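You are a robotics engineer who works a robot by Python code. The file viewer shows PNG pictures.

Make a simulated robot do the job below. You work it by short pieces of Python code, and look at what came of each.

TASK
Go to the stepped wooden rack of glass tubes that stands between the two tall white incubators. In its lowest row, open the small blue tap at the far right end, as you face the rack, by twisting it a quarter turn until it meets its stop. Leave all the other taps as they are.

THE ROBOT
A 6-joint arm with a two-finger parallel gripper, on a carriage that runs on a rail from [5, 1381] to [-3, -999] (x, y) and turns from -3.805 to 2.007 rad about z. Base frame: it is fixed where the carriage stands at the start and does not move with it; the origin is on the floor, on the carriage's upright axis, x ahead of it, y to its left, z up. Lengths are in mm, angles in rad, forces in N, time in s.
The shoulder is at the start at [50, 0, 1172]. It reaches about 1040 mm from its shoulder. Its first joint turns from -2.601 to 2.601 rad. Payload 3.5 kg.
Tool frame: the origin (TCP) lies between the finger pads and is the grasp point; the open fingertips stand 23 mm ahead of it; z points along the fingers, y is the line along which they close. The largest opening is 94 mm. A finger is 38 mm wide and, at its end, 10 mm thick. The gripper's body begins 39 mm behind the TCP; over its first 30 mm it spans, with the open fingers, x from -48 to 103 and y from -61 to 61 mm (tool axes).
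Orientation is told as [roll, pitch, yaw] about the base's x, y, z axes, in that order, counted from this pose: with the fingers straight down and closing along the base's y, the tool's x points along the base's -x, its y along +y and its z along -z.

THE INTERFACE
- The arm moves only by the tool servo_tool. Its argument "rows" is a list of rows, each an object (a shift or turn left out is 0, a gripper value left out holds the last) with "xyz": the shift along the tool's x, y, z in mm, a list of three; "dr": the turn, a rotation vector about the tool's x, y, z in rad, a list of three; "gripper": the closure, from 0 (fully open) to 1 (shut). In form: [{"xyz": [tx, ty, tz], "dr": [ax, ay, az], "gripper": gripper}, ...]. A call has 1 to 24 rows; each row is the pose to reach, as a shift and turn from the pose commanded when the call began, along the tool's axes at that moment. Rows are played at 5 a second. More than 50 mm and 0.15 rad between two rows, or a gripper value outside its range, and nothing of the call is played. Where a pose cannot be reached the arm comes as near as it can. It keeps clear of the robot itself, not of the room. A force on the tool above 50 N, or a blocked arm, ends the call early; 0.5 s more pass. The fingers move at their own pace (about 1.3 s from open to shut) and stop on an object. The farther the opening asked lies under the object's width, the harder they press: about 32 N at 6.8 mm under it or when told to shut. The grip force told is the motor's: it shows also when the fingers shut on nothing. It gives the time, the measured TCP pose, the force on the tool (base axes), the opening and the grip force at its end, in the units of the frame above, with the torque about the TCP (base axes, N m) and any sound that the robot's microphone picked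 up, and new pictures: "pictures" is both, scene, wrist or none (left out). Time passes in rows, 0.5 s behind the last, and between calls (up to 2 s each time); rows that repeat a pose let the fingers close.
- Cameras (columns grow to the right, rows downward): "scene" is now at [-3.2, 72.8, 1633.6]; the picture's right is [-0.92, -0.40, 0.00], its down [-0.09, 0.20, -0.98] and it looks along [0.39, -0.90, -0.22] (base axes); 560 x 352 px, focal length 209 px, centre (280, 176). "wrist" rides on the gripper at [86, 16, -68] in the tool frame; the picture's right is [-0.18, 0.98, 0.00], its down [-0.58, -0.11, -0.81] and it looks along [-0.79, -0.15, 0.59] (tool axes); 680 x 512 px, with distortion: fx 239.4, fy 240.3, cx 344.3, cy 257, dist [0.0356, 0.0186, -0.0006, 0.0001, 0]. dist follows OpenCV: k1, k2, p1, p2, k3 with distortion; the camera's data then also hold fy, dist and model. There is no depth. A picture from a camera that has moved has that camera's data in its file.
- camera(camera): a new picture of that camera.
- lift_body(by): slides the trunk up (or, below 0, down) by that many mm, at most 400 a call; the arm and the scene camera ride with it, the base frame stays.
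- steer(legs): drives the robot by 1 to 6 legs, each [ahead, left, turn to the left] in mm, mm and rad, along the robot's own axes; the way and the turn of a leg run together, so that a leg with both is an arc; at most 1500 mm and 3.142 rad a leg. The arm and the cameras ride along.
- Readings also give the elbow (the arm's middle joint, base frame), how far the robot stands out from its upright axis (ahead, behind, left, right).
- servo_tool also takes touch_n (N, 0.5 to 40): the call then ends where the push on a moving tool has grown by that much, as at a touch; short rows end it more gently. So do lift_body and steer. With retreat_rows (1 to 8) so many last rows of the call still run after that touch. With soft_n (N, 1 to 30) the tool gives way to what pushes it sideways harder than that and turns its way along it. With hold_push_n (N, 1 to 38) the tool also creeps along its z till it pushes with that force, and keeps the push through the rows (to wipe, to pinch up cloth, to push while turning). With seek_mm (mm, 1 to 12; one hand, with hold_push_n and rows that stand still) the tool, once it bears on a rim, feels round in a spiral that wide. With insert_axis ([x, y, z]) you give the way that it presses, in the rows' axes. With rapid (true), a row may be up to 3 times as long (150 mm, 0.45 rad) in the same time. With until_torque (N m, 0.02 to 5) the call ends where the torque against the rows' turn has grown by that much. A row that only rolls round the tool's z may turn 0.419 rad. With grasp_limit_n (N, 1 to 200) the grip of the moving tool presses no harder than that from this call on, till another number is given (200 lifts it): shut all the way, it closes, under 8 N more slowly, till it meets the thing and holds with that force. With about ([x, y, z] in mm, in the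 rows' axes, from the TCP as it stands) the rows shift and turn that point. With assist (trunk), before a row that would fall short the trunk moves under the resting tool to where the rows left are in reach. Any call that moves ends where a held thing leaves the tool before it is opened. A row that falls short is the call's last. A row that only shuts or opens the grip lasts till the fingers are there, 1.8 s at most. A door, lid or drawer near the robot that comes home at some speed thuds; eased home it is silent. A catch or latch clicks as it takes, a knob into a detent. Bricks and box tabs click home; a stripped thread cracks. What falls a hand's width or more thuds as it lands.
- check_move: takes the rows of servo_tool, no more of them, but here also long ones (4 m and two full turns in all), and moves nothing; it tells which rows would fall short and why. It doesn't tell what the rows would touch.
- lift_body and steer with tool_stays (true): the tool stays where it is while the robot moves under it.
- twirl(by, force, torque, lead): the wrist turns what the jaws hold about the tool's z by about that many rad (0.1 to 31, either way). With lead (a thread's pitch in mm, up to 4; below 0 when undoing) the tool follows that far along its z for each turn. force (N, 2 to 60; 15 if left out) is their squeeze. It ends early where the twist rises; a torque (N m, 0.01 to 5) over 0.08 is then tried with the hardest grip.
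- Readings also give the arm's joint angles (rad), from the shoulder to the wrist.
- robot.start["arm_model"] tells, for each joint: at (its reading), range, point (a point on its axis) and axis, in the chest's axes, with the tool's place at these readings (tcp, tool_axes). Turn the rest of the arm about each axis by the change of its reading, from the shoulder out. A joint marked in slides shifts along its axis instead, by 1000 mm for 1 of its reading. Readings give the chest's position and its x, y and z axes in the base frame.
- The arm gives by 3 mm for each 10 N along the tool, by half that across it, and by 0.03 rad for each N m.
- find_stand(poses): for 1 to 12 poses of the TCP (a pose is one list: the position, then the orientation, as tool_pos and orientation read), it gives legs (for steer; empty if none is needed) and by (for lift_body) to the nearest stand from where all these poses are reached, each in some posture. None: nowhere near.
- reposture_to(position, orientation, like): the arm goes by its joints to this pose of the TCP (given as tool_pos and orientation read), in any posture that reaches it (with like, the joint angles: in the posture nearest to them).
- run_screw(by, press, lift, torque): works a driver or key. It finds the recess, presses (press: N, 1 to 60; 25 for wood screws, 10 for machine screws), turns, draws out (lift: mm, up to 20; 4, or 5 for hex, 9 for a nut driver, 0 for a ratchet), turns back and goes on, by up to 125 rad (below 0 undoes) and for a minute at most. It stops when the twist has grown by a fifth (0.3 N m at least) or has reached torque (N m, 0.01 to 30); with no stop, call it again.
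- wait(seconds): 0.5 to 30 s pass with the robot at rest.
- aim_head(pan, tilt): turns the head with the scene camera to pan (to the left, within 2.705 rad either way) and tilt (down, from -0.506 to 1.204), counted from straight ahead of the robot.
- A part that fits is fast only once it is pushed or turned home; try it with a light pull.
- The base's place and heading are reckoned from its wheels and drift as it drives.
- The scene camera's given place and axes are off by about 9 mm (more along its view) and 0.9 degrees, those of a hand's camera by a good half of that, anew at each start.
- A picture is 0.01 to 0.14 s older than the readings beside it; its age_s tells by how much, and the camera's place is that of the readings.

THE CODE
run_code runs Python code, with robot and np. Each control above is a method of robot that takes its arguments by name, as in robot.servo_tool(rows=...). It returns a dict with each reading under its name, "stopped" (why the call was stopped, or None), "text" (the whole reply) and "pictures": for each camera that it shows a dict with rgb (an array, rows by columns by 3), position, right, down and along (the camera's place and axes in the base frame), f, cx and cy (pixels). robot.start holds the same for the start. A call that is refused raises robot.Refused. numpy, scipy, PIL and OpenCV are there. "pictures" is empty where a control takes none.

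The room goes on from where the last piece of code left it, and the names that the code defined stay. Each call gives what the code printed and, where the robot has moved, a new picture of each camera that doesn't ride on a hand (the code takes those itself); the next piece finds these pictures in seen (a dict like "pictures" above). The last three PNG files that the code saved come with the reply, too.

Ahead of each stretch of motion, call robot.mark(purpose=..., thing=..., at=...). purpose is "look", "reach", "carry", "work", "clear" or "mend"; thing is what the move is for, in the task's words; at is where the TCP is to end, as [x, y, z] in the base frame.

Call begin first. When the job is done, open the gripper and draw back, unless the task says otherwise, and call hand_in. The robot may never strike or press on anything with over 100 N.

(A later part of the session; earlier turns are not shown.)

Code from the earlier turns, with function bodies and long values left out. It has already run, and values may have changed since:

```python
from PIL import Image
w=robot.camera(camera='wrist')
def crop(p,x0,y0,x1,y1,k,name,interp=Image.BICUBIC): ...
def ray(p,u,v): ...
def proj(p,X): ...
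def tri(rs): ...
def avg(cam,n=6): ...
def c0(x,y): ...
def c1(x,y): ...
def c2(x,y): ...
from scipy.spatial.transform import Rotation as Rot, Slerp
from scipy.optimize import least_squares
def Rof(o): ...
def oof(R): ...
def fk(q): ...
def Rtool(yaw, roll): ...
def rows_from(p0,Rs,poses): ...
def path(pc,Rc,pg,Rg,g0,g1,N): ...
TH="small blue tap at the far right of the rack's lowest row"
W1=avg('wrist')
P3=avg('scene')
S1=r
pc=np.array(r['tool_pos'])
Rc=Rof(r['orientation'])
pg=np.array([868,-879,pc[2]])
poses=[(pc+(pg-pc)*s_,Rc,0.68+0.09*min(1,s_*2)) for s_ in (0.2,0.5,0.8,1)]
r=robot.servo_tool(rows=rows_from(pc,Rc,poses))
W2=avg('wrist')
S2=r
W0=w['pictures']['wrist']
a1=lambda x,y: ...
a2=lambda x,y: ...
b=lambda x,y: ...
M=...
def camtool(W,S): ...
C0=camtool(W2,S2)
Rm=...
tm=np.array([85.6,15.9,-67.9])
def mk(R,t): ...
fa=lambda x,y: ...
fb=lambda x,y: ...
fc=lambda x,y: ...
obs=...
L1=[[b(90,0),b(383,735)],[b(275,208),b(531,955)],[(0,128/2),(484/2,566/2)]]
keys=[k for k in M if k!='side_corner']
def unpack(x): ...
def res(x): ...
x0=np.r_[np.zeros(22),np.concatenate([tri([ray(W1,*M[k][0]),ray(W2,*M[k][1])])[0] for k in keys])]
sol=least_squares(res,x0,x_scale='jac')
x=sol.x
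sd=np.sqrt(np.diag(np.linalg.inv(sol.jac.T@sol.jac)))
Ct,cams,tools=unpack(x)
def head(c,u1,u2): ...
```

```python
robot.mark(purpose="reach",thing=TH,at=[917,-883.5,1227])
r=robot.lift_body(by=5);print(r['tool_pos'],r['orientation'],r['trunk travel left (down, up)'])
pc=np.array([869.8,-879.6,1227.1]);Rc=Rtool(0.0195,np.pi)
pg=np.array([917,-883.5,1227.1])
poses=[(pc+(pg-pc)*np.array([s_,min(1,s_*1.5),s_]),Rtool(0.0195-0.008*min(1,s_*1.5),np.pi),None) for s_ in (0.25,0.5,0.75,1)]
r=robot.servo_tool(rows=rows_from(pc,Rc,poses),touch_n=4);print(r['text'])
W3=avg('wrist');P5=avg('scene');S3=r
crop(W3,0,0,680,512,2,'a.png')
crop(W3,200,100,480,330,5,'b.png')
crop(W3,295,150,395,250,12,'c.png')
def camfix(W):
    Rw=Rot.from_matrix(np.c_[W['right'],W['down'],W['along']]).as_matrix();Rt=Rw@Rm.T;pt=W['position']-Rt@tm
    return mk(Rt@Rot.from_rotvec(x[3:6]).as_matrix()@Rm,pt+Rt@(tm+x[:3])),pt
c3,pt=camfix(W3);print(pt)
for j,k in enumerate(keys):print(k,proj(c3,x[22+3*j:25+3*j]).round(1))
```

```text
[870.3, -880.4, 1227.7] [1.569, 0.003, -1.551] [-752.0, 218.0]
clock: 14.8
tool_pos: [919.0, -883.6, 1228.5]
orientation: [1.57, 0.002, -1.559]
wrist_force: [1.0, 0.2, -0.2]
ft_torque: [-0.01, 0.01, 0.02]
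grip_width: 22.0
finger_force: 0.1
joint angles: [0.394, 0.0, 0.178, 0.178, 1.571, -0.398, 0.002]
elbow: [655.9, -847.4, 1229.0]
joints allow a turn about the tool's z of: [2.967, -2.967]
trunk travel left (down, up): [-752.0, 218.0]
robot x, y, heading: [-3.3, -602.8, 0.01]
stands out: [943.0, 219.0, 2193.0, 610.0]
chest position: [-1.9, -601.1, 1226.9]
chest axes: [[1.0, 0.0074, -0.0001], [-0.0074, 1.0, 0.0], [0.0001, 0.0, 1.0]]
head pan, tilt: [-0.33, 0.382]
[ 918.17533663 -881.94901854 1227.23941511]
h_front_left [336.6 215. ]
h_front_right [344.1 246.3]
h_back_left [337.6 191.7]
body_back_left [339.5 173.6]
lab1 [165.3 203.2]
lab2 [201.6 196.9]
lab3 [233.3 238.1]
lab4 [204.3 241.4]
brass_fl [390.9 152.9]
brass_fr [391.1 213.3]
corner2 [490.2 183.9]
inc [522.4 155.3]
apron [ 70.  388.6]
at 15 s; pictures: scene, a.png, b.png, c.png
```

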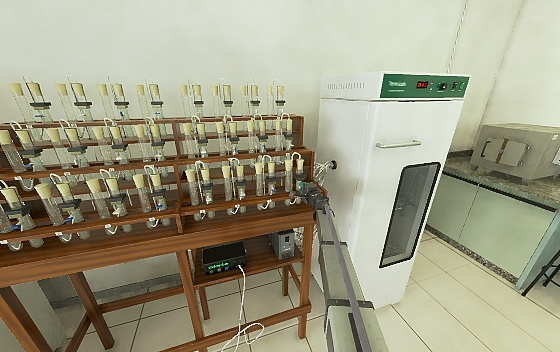

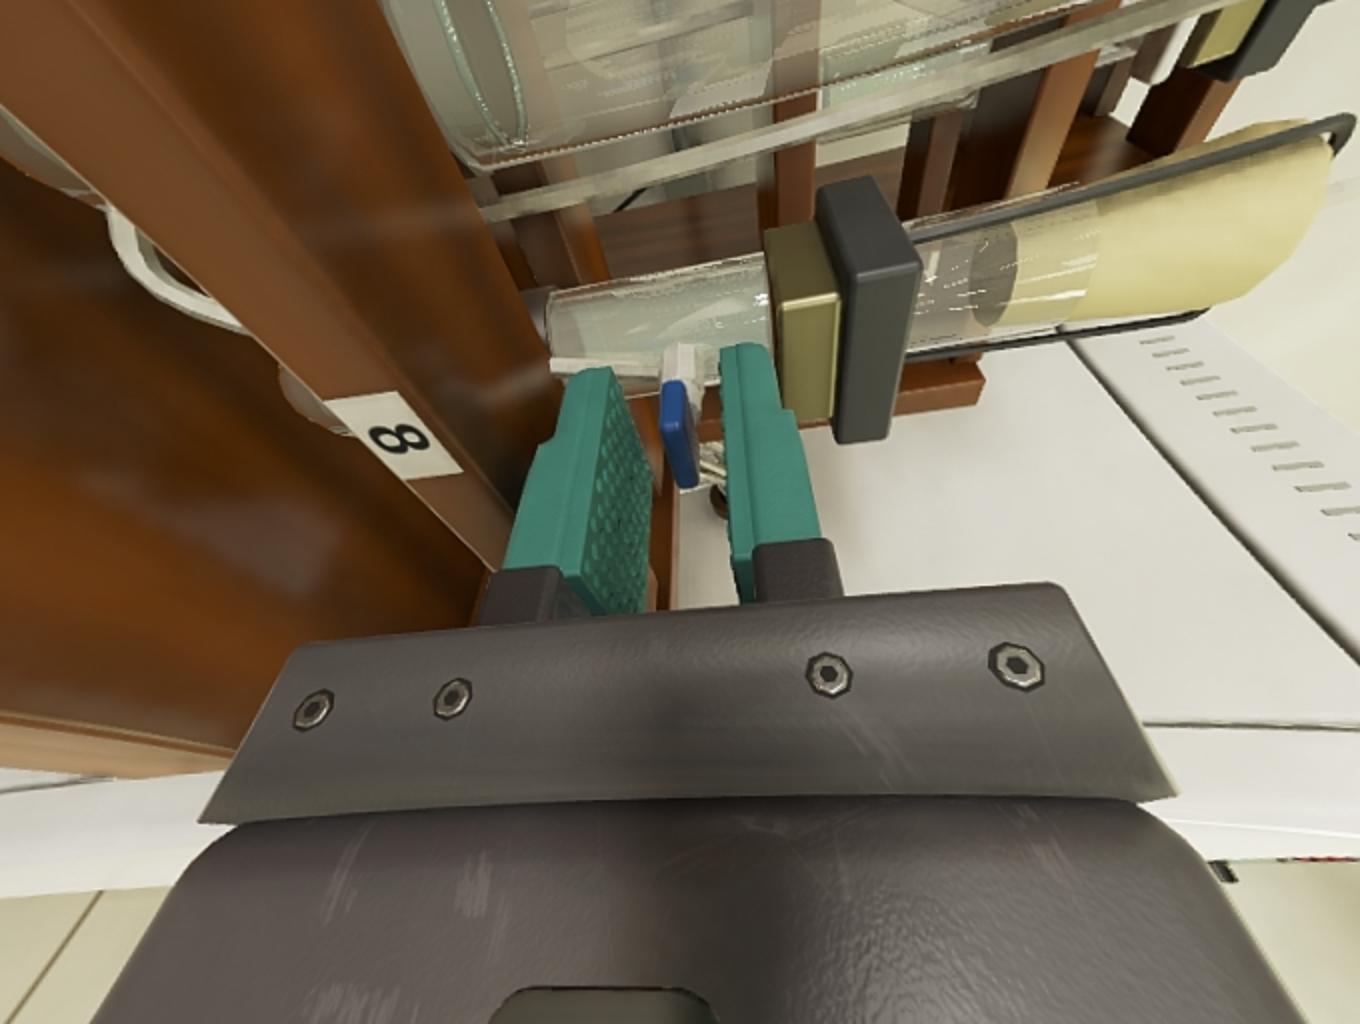

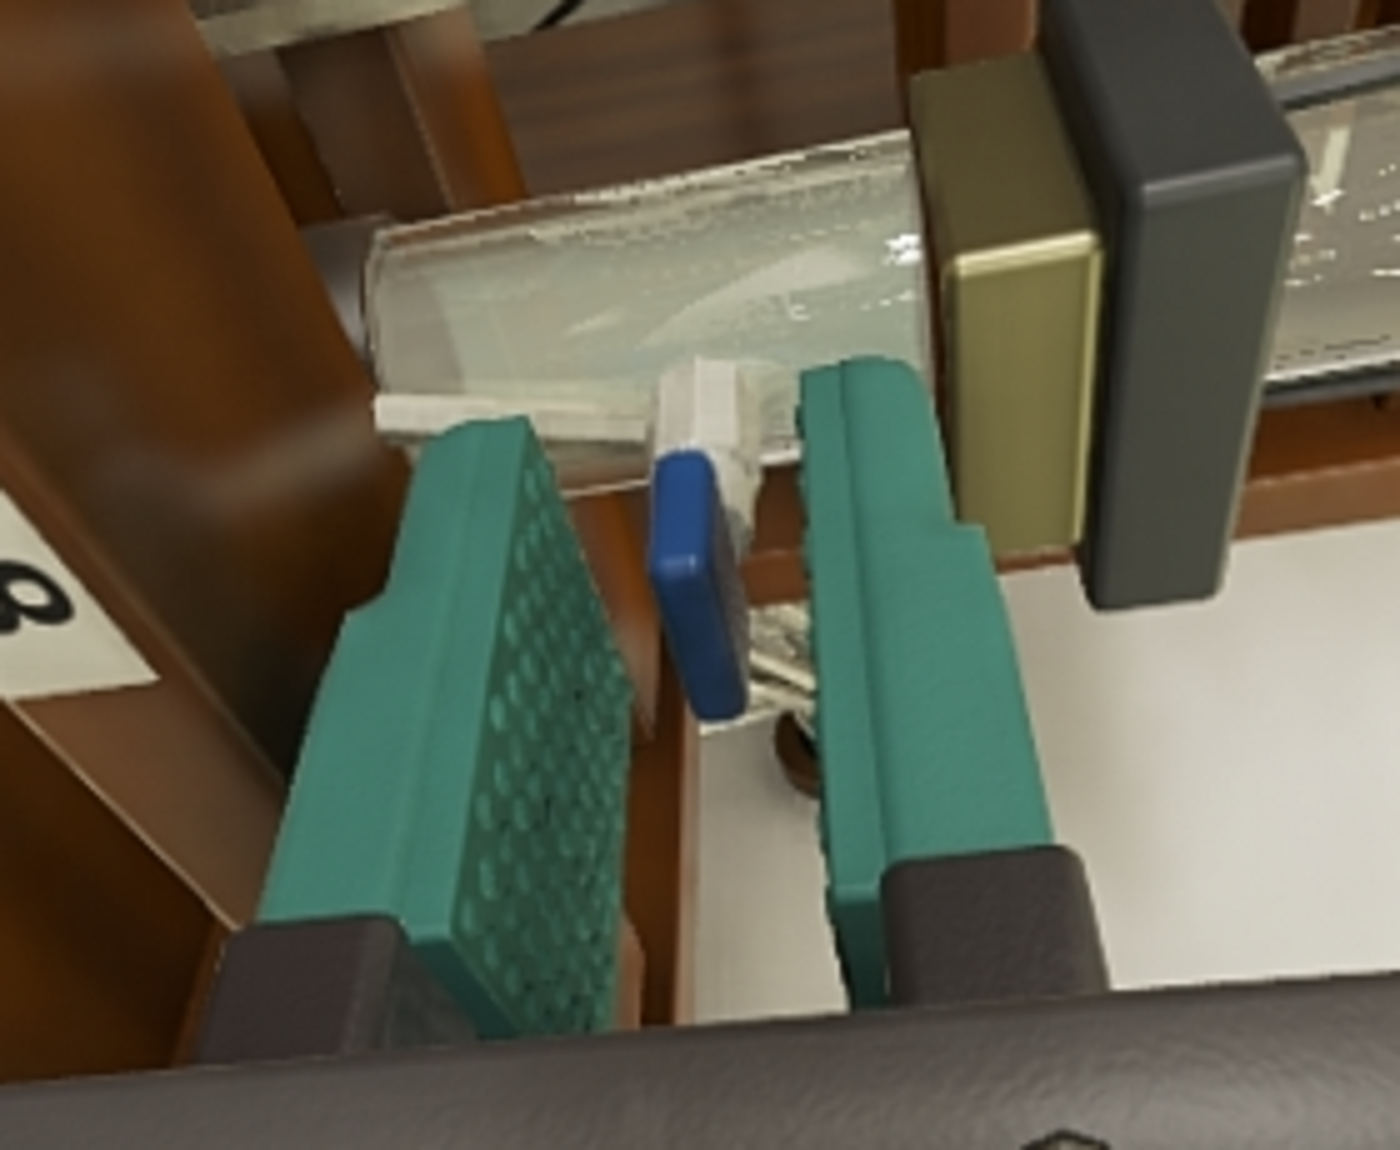

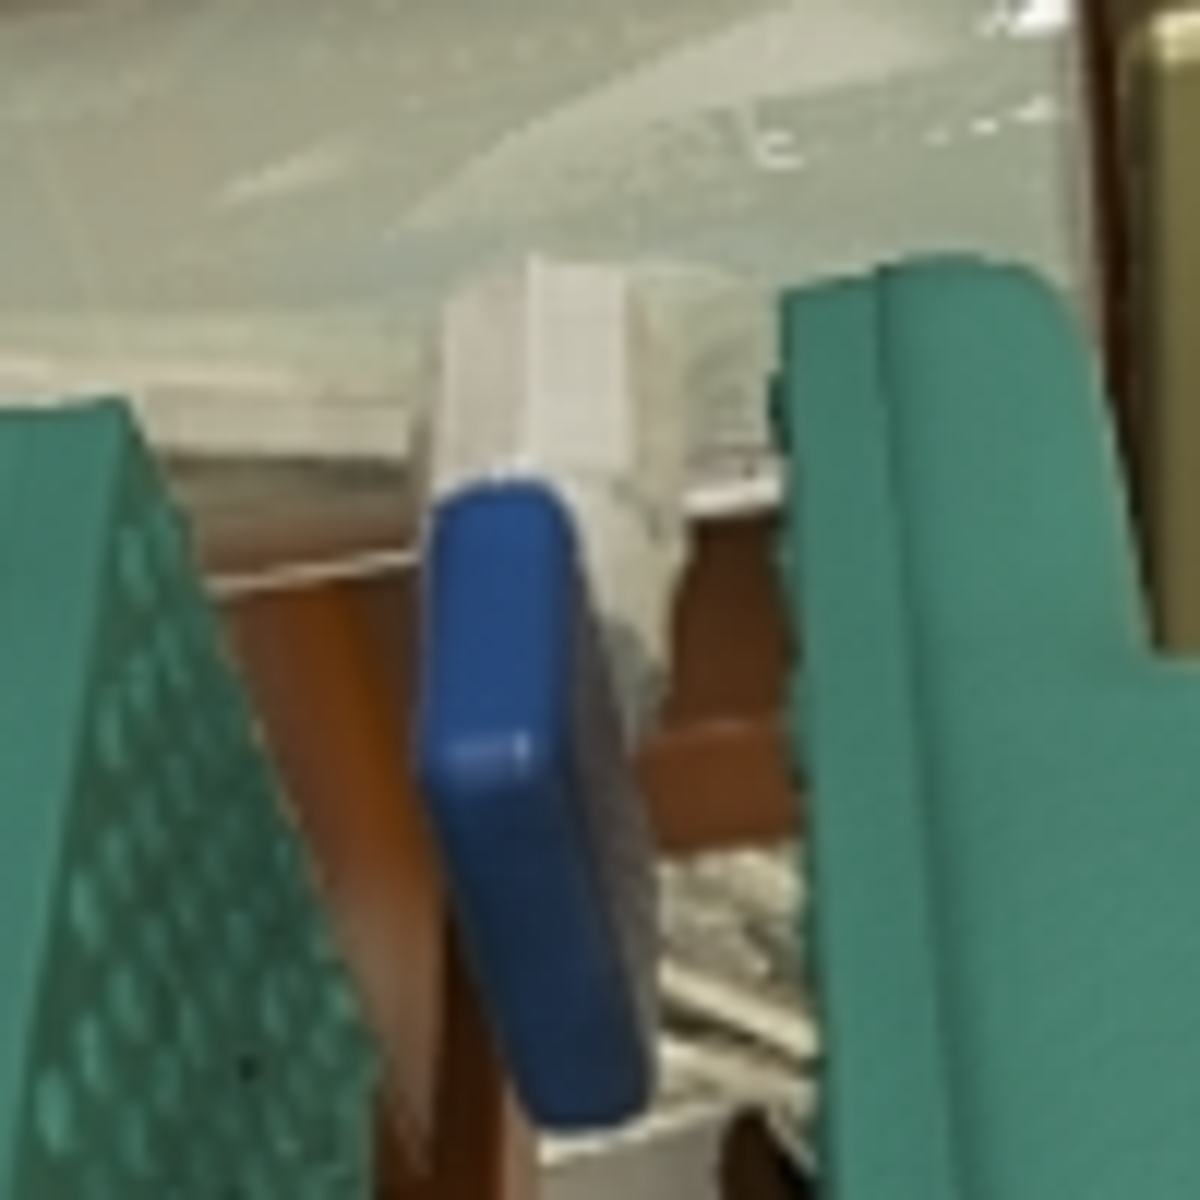

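```python
a3=lambda x,y:(295+x/12,150+y/12);b3=lambda x,y:(200+x/5,100+y/5)
M3={'h_front_left':a3(487,765),'h_front_right':a3(585,1130),'h_back_left':a3(503,480),'body_back_left':a3(532,256),
'lab1':(323/2,401/2),'lab2':(397/2,390/2),'lab3':b3(161,681),'lab4':b3(8,700),'brass_fl':b3(957,268),'brass_fr':b3(950,557),
'corner2':(978/2,364/2),'apron':(143/2,780/2)}
Ws=(W1,W2,W3);Ss=(S1,S2,S3)
def unpack3(x):
    dR=Rot.from_rotvec(x[3:6]).as_matrix();Ct=mk(dR@Rm,tm+x[:3]);cams=[];tools=[]
    for i,W in enumerate(Ws):
        Rw=Rot.from_matrix(np.c_[W['right'],W['down'],W['along']]).as_matrix();Rt=Rw@Rm.T;pt=W['position']-Rt@tm
        Rt=Rot.from_rotvec(x[13+6*i:16+6*i]).as_matrix()@Rt;pt=pt+x[10+6*i:13+6*i]
        tools.append((pt,Rt));cams.append(mk(Rt@dR@Rm,pt+Rt@(tm+x[:3])))
    return Ct,cams,tools
def res3(x):
    Ct,cams,tools=unpack3(x);e=[x[:3]/4,x[3:6]/0.006,x[6:10]/[0.4,0.7,0.5,10]]
    for g,sy,sx,rear,uv in obs:
        X=[sx*(19+x[6]),sy*(g/2+0.5+x[7]),(-20+x[9]) if rear else 23+x[8]]
        e.append((proj(Ct,X)-uv)/0.5)
    for i,S in enumerate(Ss):
        e+= [x[10+6*i:13+6*i]/0.6,x[13+6*i:16+6*i]/0.001,(tools[i][0]-S['tool_pos'])/0.7]
    for j,k in enumerate(keys):
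        for c,uv in zip(cams,list(M[k])+([M3[k]] if k in M3 else [])): e.append((proj(c,x[28+3*j:31+3*j])-uv)/0.6)
    return np.concatenate(e)
sol=least_squares(res3,np.r_[x[:22],np.zeros(6),x[22:]],x_scale='jac');y=sol.x
Ct,cams,tools=unpack3(y);print(sol.cost,y[:10].round(3),[t[0].round(1) for t in tools])
pt,Rt=tools[2]
for j,k in enumerate(keys):X=y[28+3*j:31+3*j];print(k,X.round(1),'tool',(Rt.T@(X-pt)).round(1))
for sg in(-1,1):print(robot.check_move(rows=[{'dr':[0,0,sg*0.1*i]} for i in range(1,19)])['text'])
```

```text
28.193191470120635 [-6.409e+00  6.390e-01  2.807e+00 -2.000e-03  4.000e-03  1.000e-03
 -4.650e-01  4.010e-01 -2.100e-02 -8.709e+00] [array([ 814.3, -890.9, 1222. ]), array([ 870.4, -879.9, 1222.3]), array([ 918.4, -882.7, 1227.6])]
h_front_left [ 929.5 -873.3 1227.3] tool [ 9.3 -0.3 11.2]
h_front_right [ 929.8 -894.2 1226.7] tool [-11.6  -0.8  11.3]
h_back_left [ 945.3 -873.1 1227.5] tool [ 9.3 -0.1 26.9]
body_back_left [ 967.  -877.9 1227.3] tool [ 4.4 -0.3 48.6]
lab1 [ 911.5 -842.5 1180.3] tool [ 40.1 -47.4  -6.7]
lab2 [ 912.1 -842.8 1191.9] tool [ 39.9 -35.8  -6. ]
lab3 [ 911.6 -860.9 1191.8] tool [ 21.7 -35.8  -6.7]
lab4 [ 911.5 -860.9 1180. ] tool [ 21.7 -47.7  -6.8]
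brass_fl [ 953.7 -864.9 1253.7] tool [17.6 26.  35.5]
brass_fr [ 957.  -902.3 1252.6] tool [-19.8  25.1  38.4]
corner2 [1078.3 -994.8 1369.3] tool [-113.  142.  159.]
inc [ 1476.3 -1256.6  1648.9] tool [-377.4  422.1  554.9]
apron [ 889.2 -968.9 1012.6] tool [ -86.7 -214.6  -30.2]
every row is in reach
every row is in reach
at 15 s; pictures: scene
```

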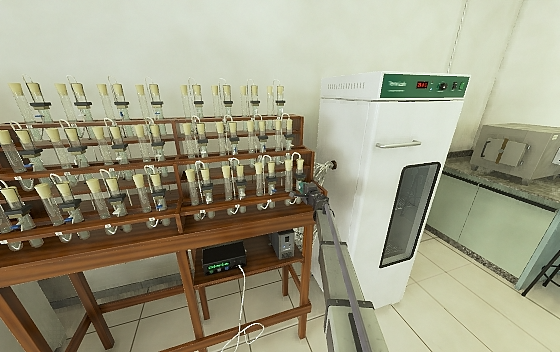

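```python
robot.mark(purpose="reach",thing=TH,at=[918.5,-883.8,1227.3])
r=robot.servo_tool(rows=[{'xyz':[-1.1,0,0],'gripper':0.86},{'xyz':[-1.1,0,0],'gripper':1.0}],grasp_limit_n=20);print(r['text'])
W4=avg('wrist');S4=r
crop(W4,200,100,480,330,5,'b.png')
```

```text
clock: 16.7
tool_pos: [919.3, -885.9, 1225.6]
orientation: [1.57, 0.001, -1.559]
wrist_force: [-0.7, 0.8, -0.1]
ft_torque: [0.0, -0.07, 0.03]
grip_width: 5.9
finger_force: 19.2
joint angles: [0.398, 0.0, 0.178, 0.178, 1.569, -0.401, 0.002]
elbow: [655.4, -850.9, 1224.9]
joints allow a turn about the tool's z of: [2.967, -2.967]
trunk travel left (down, up): [-752.0, 218.0]
robot x, y, heading: [-3.2, -602.8, 0.01]
stands out: [943.0, 218.0, 2193.0, 610.0]
chest position: [-1.7, -601.1, 1226.9]
chest axes: [[1.0, 0.0074, -0.0002], [-0.0074, 1.0, 0.0001], [0.0002, -0.0001, 1.0]]
head pan, tilt: [-0.33, 0.382]
at 17 s; pictures: scene, b.png
```

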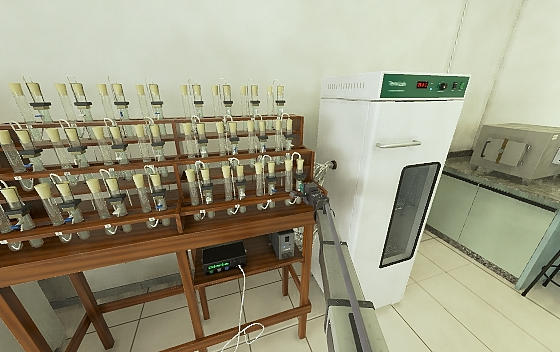

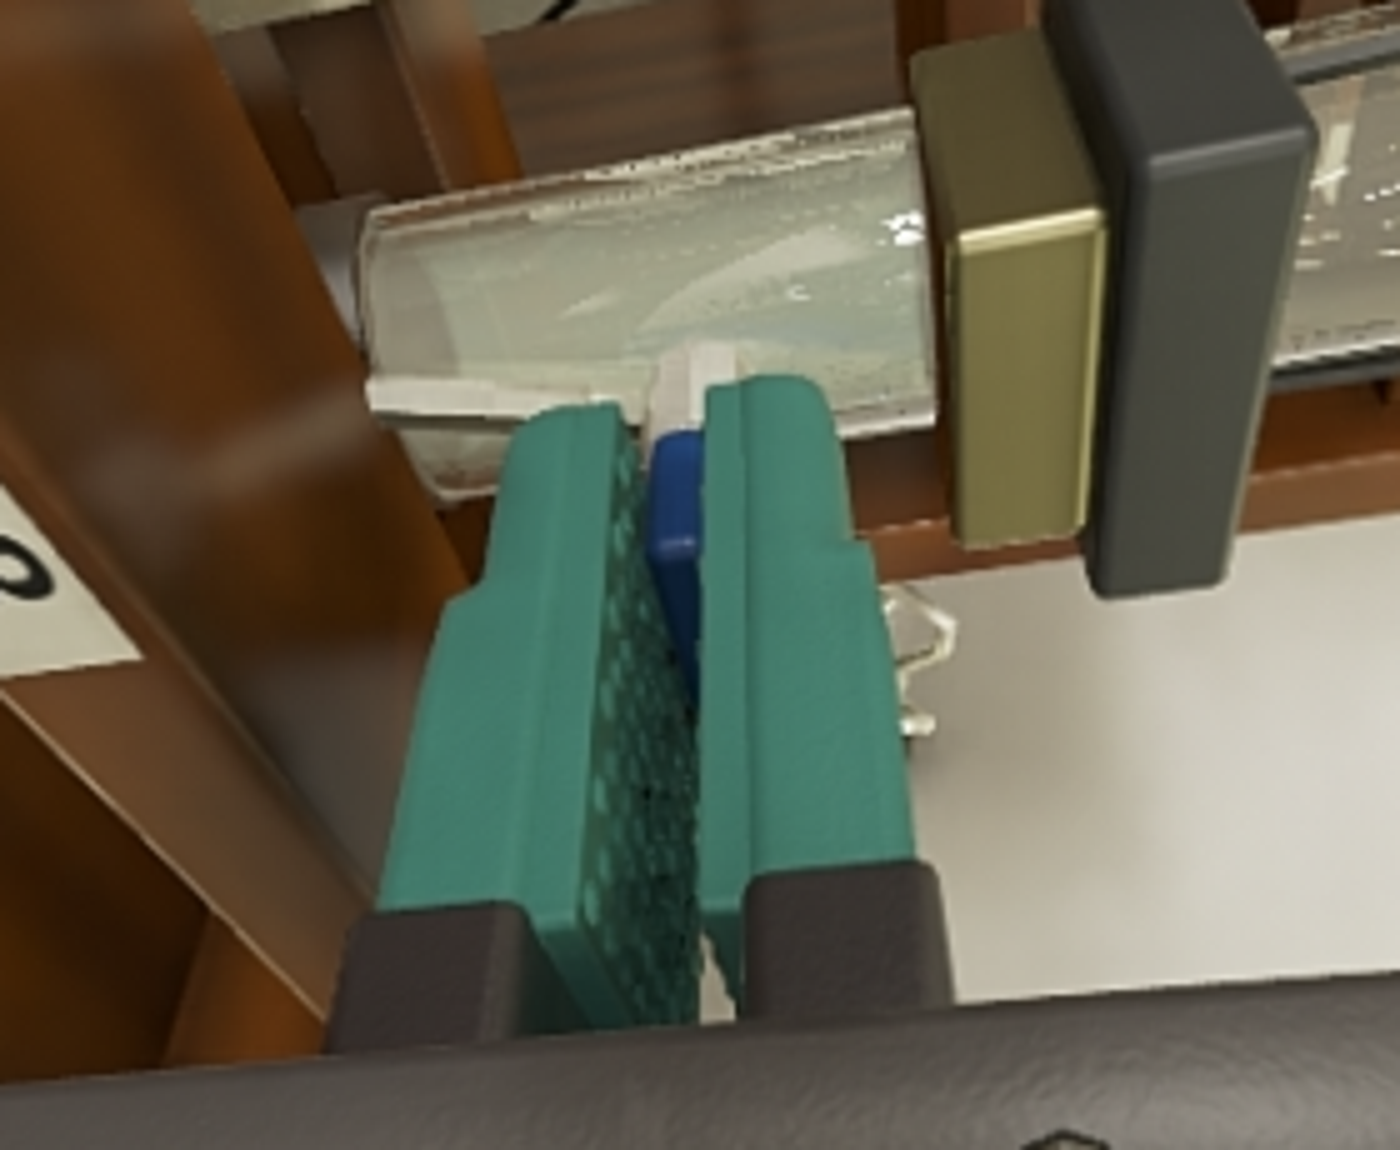

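```python
robot.mark(purpose="work",thing=TH,at=[919,-884,1227])
inc=[0.02,0.025,0.03,0.03,0.035,0.05,0.07]+[0.1]*10+[0.08,0.06,0.05]
ang=np.cumsum(inc);print(len(ang),ang[-1])
rows=[{'xyz':[1.3*min(1,a/0.8),0,0],'dr':[0,0,-float(a)]} for a in ang]
r=robot.servo_tool(rows=rows,until_torque=0.2);print(r['text'])
def rolled(r): return Rot.from_matrix(Rof(S4['orientation']).T@Rof(r['orientation'])).as_rotvec().round(3)
print(rolled(r))
W5=avg('wrist',3)
crop(W5,0,0,680,512,2,'a.png')
```

```text
20 1.4500000000000002
clock: 21.0
tool_pos: [918.6, -884.5, 1228.0]
orientation: [1.604, -1.445, -1.6]
wrist_force: [7.1, -0.2, 10.6]
ft_torque: [-0.04, 0.08, -0.26]
grip_width: 6.0
finger_force: 19.4
joint angles: [0.394, 0.0, 0.178, 0.178, 1.581, -0.391, -1.454]
elbow: [656.0, -846.9, 1226.9]
joints allow a turn about the tool's z of: [4.363, -1.396]
trunk travel left (down, up): [-752.0, 218.0]
robot x, y, heading: [-3.2, -602.8, 0.01]
stands out: [943.0, 218.0, 2193.0, 610.0]
chest position: [-2.3, -600.7, 1227.1]
chest axes: [[1.0, 0.0077, 0.0003], [-0.0077, 1.0, -0.0003], [-0.0003, 0.0003, 1.0]]
head pan, tilt: [-0.33, 0.382]
[ 0.002 -0.01  -1.446]
at 21 s; pictures: scene, a.png
```

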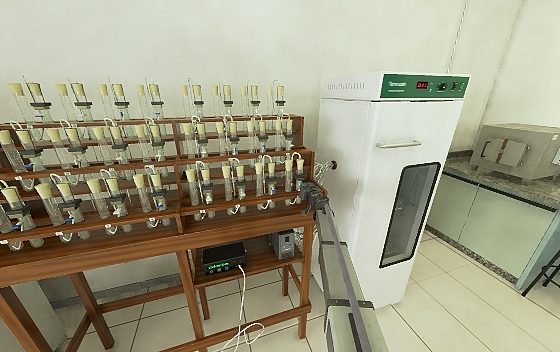

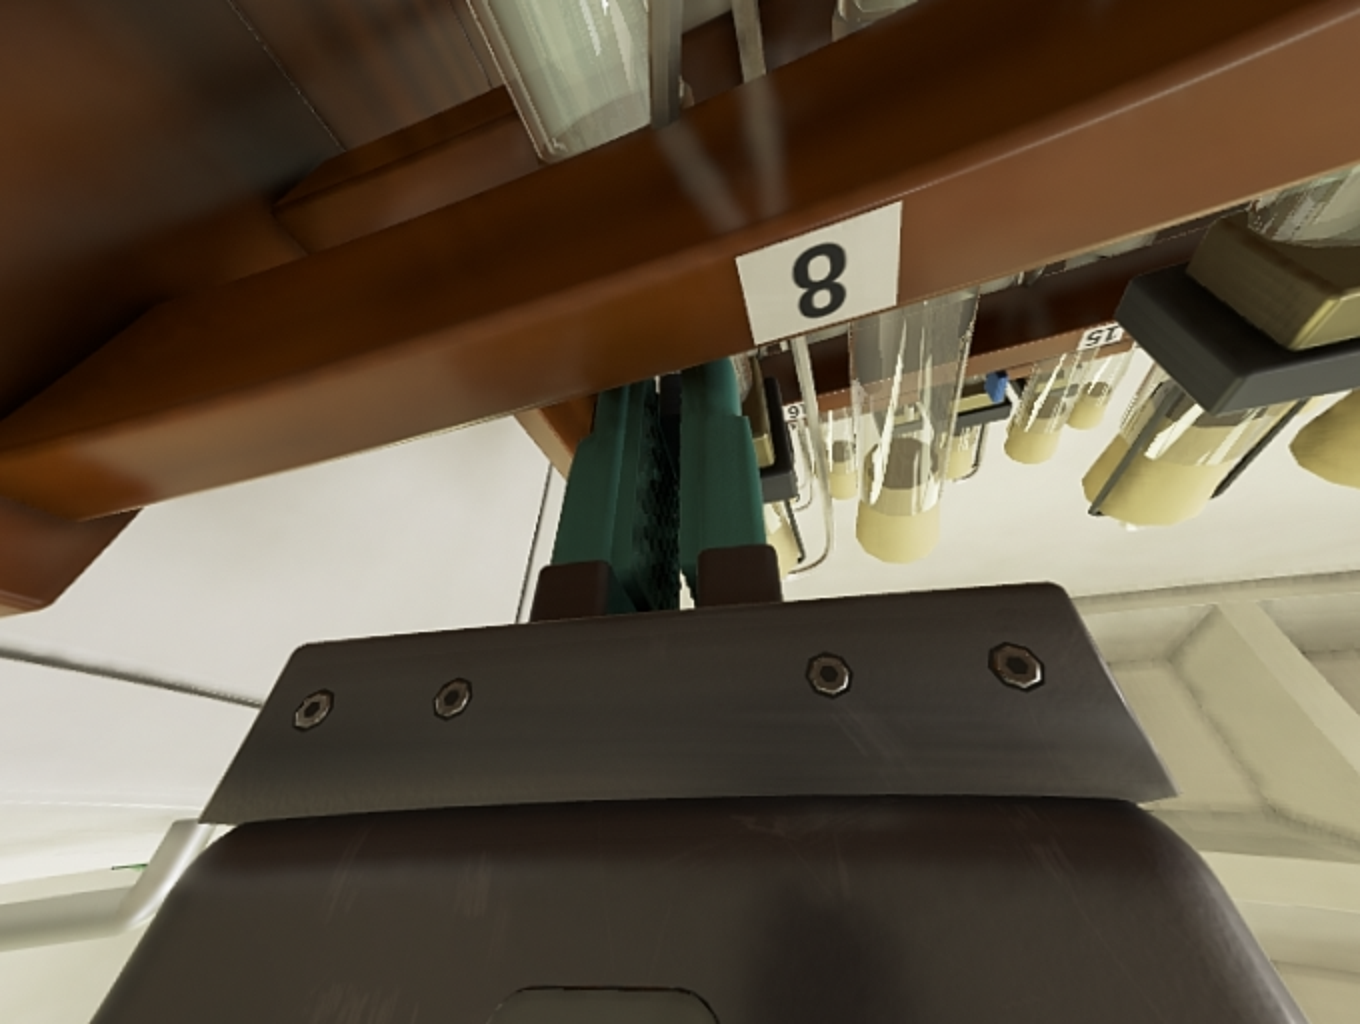

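```python
ang=np.cumsum([0.03,0.03,0.025]+[0.015]*11)
r=robot.servo_tool(rows=[{'dr':[0,0,-float(a)]} for a in ang],until_torque=0.18);print(r['text']);print(r['stopped'])
print(rolled(r))
W6=avg('wrist',3)
crop(W6,0,0,680,512,2,'a.png')
```

```text
clock: 23.0
tool_pos: [918.5, -884.2, 1227.9]
orientation: [3.087, -1.566, -3.085]
wrist_force: [0.9, -0.1, 1.0]
ft_torque: [0.03, -0.32, -0.06]
grip_width: 6.0
finger_force: 18.7
joint angles: [0.393, 0.0, 0.178, 0.178, 1.587, -0.384, -1.585]
elbow: [652.0, -845.5, 1228.1]
joints allow a turn about the tool's z of: [4.538, -1.396]
trunk travel left (down, up): [-752.0, 218.0]
robot x, y, heading: [-3.3, -602.8, 0.01]
stands out: [943.0, 219.0, 2193.0, 610.0]
chest position: [-2.0, -601.0, 1227.0]
chest axes: [[1.0, 0.0073, 0.0], [-0.0073, 1.0, -0.0001], [0.0, 0.0001, 1.0]]
head pan, tilt: [-0.33, 0.382]
stopped in row 8: the torque grew by the amount asked; the commanded pose is now the measured one
stopped in row 8: the torque grew by the amount asked; the commanded pose is now the measured one
[ 0.003 -0.012 -1.572]
at 23 s; pictures: scene, a.png
```

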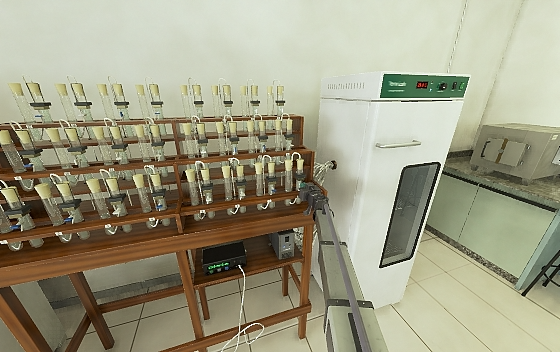

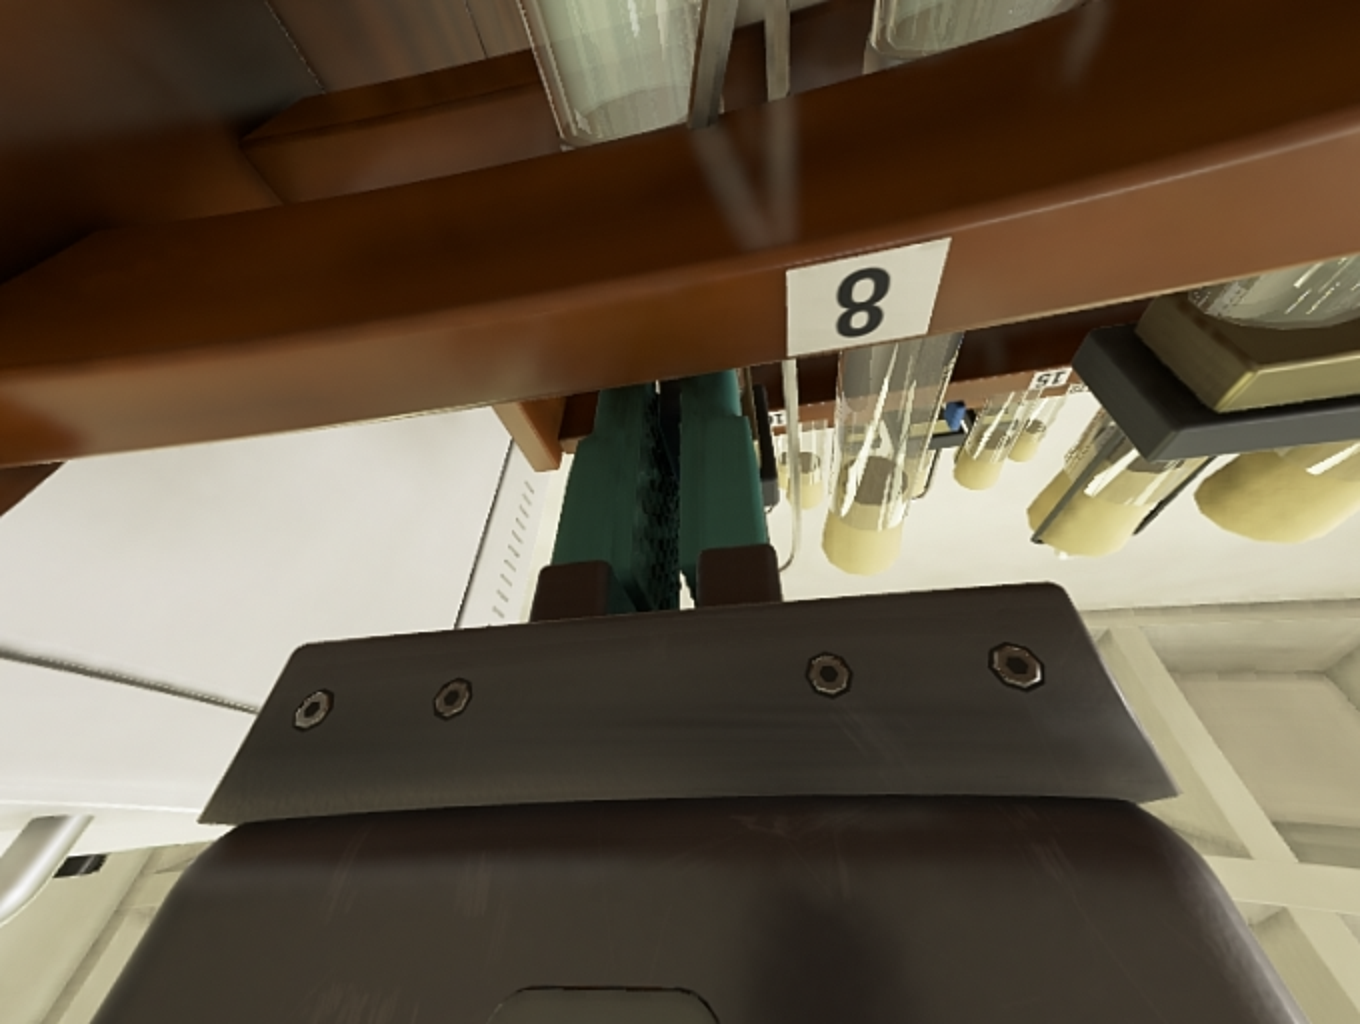

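```python
robot.mark(purpose="clear",thing=TH,at=[779,-884,1228])
rows=[{'gripper':0.72},{'xyz':[0,0,-10],'gripper':0.7},{'xyz':[0,0,-30],'gripper':0.6},{'xyz':[0,0,-58],'gripper':0.45},{'xyz':[0,0,-88],'gripper':0.3},{'xyz':[0,0,-118],'gripper':0.15},{'xyz':[0,0,-140],'gripper':0.0}]
r=robot.servo_tool(rows=rows);print(r['text'])
W7=avg('wrist');P7=avg('scene')
Image.fromarray(W7['rgb']).crop((200,0,480,200)).resize((1400,1000),Image.BICUBIC).rotate(180).save('a.png')
im=Image.new('RGB',(1360,1440))
for i,p in enumerate((P3,P7)): im.paste(Image.fromarray(p['rgb']).crop((0,70,340,250)).resize((1360,720),Image.BICUBIC),(0,720*i))
im.save('b.png')
c7,_=camfix(W7)
for dz in(-10.5,10.5): print((np.array([480,200])-proj(c7,[929.6,-883.7,1227.2+dz]))*5)
```

```text
clock: 25.5
tool_pos: [779.7, -884.6, 1228.9]
orientation: [2.99, -1.567, -2.996]
wrist_force: [0.1, 0.3, 0.3]
ft_torque: [-0.01, -0.02, 0.01]
grip_width: 94.0
finger_force: 0.1
joint angles: [0.475, 0.0, 0.113, 0.113, 1.581, -0.464, -1.58]
elbow: [518.6, -838.1, 1225.4]
joints allow a turn about the tool's z of: [4.538, -1.396]
trunk travel left (down, up): [-752.0, 218.0]
robot x, y, heading: [-3.3, -602.8, 0.01]
stands out: [804.0, 218.0, 2193.0, 610.0]
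chest position: [-1.8, -601.1, 1227.1]
chest axes: [[1.0, 0.0075, -0.0002], [-0.0075, 1.0, 0.0], [0.0002, 0.0, 1.0]]
head pan, tilt: [-0.33, 0.382]
[705.06487653 601.3065477 ]
[678.679726   446.05595002]
at 26 s; pictures: scene, a.png, b.png
```

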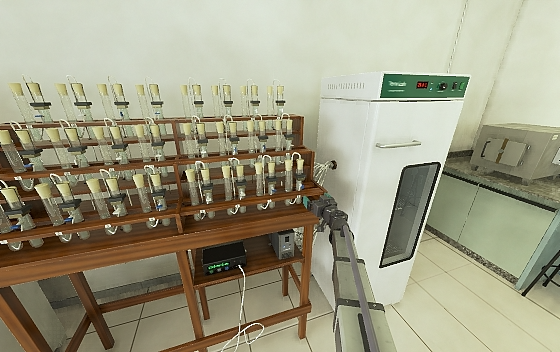

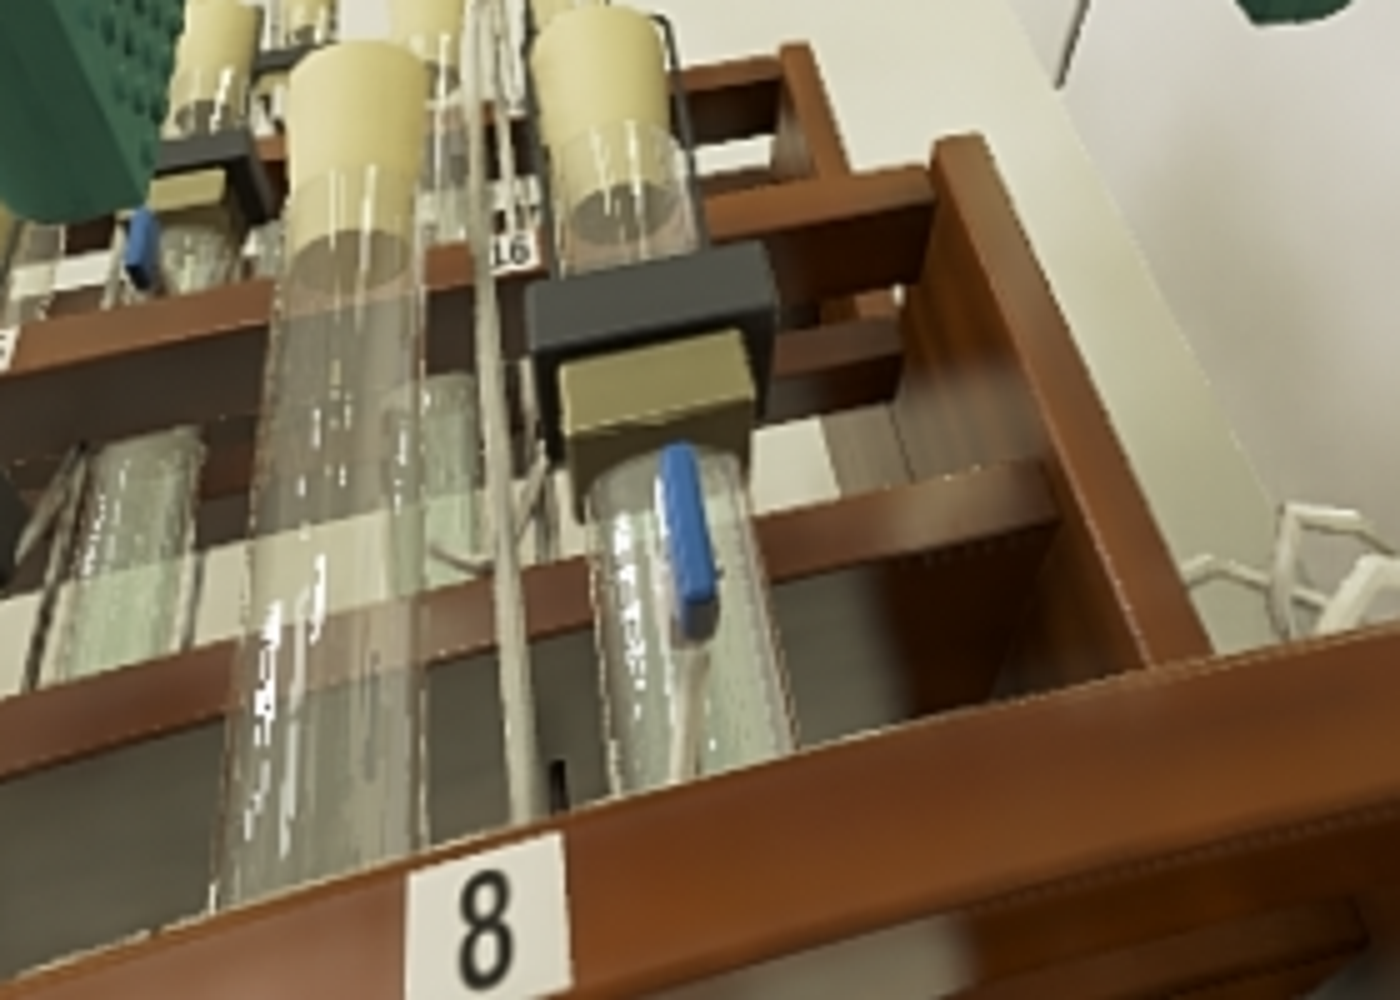

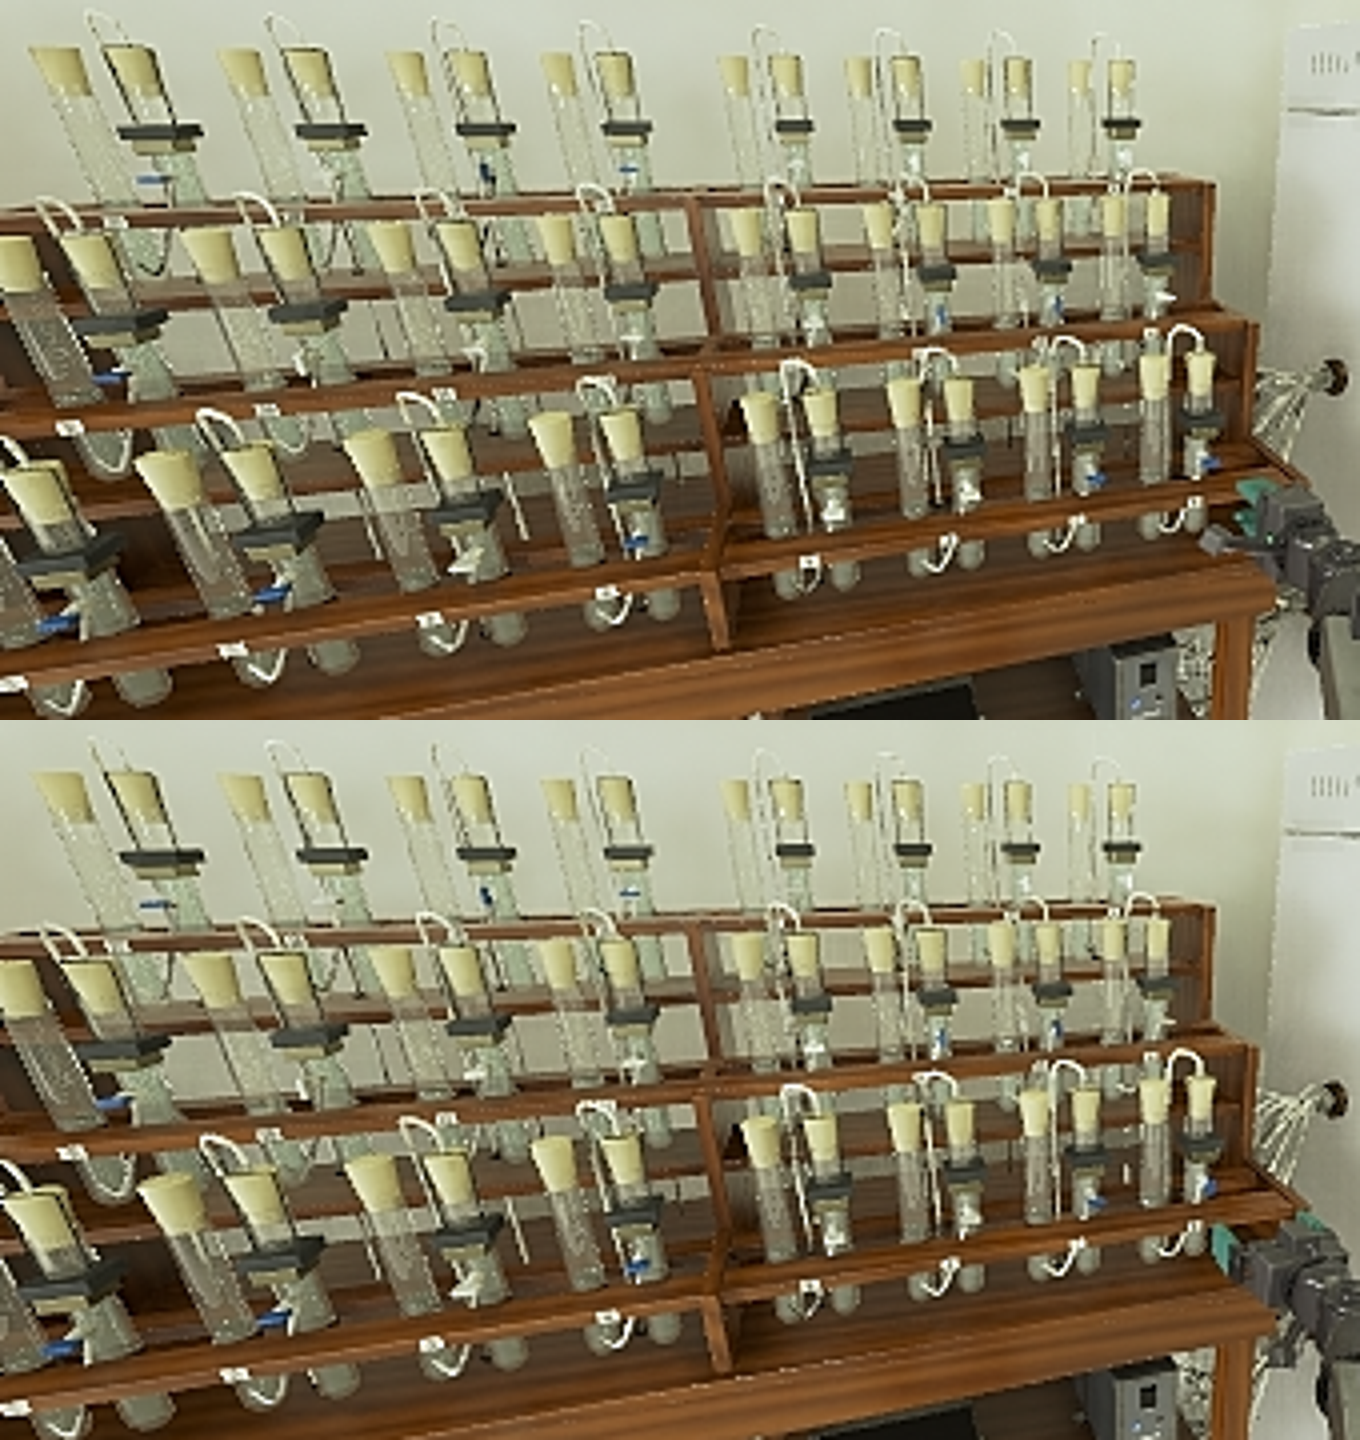

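Request:
hand_in()

```text
Handed in.
```

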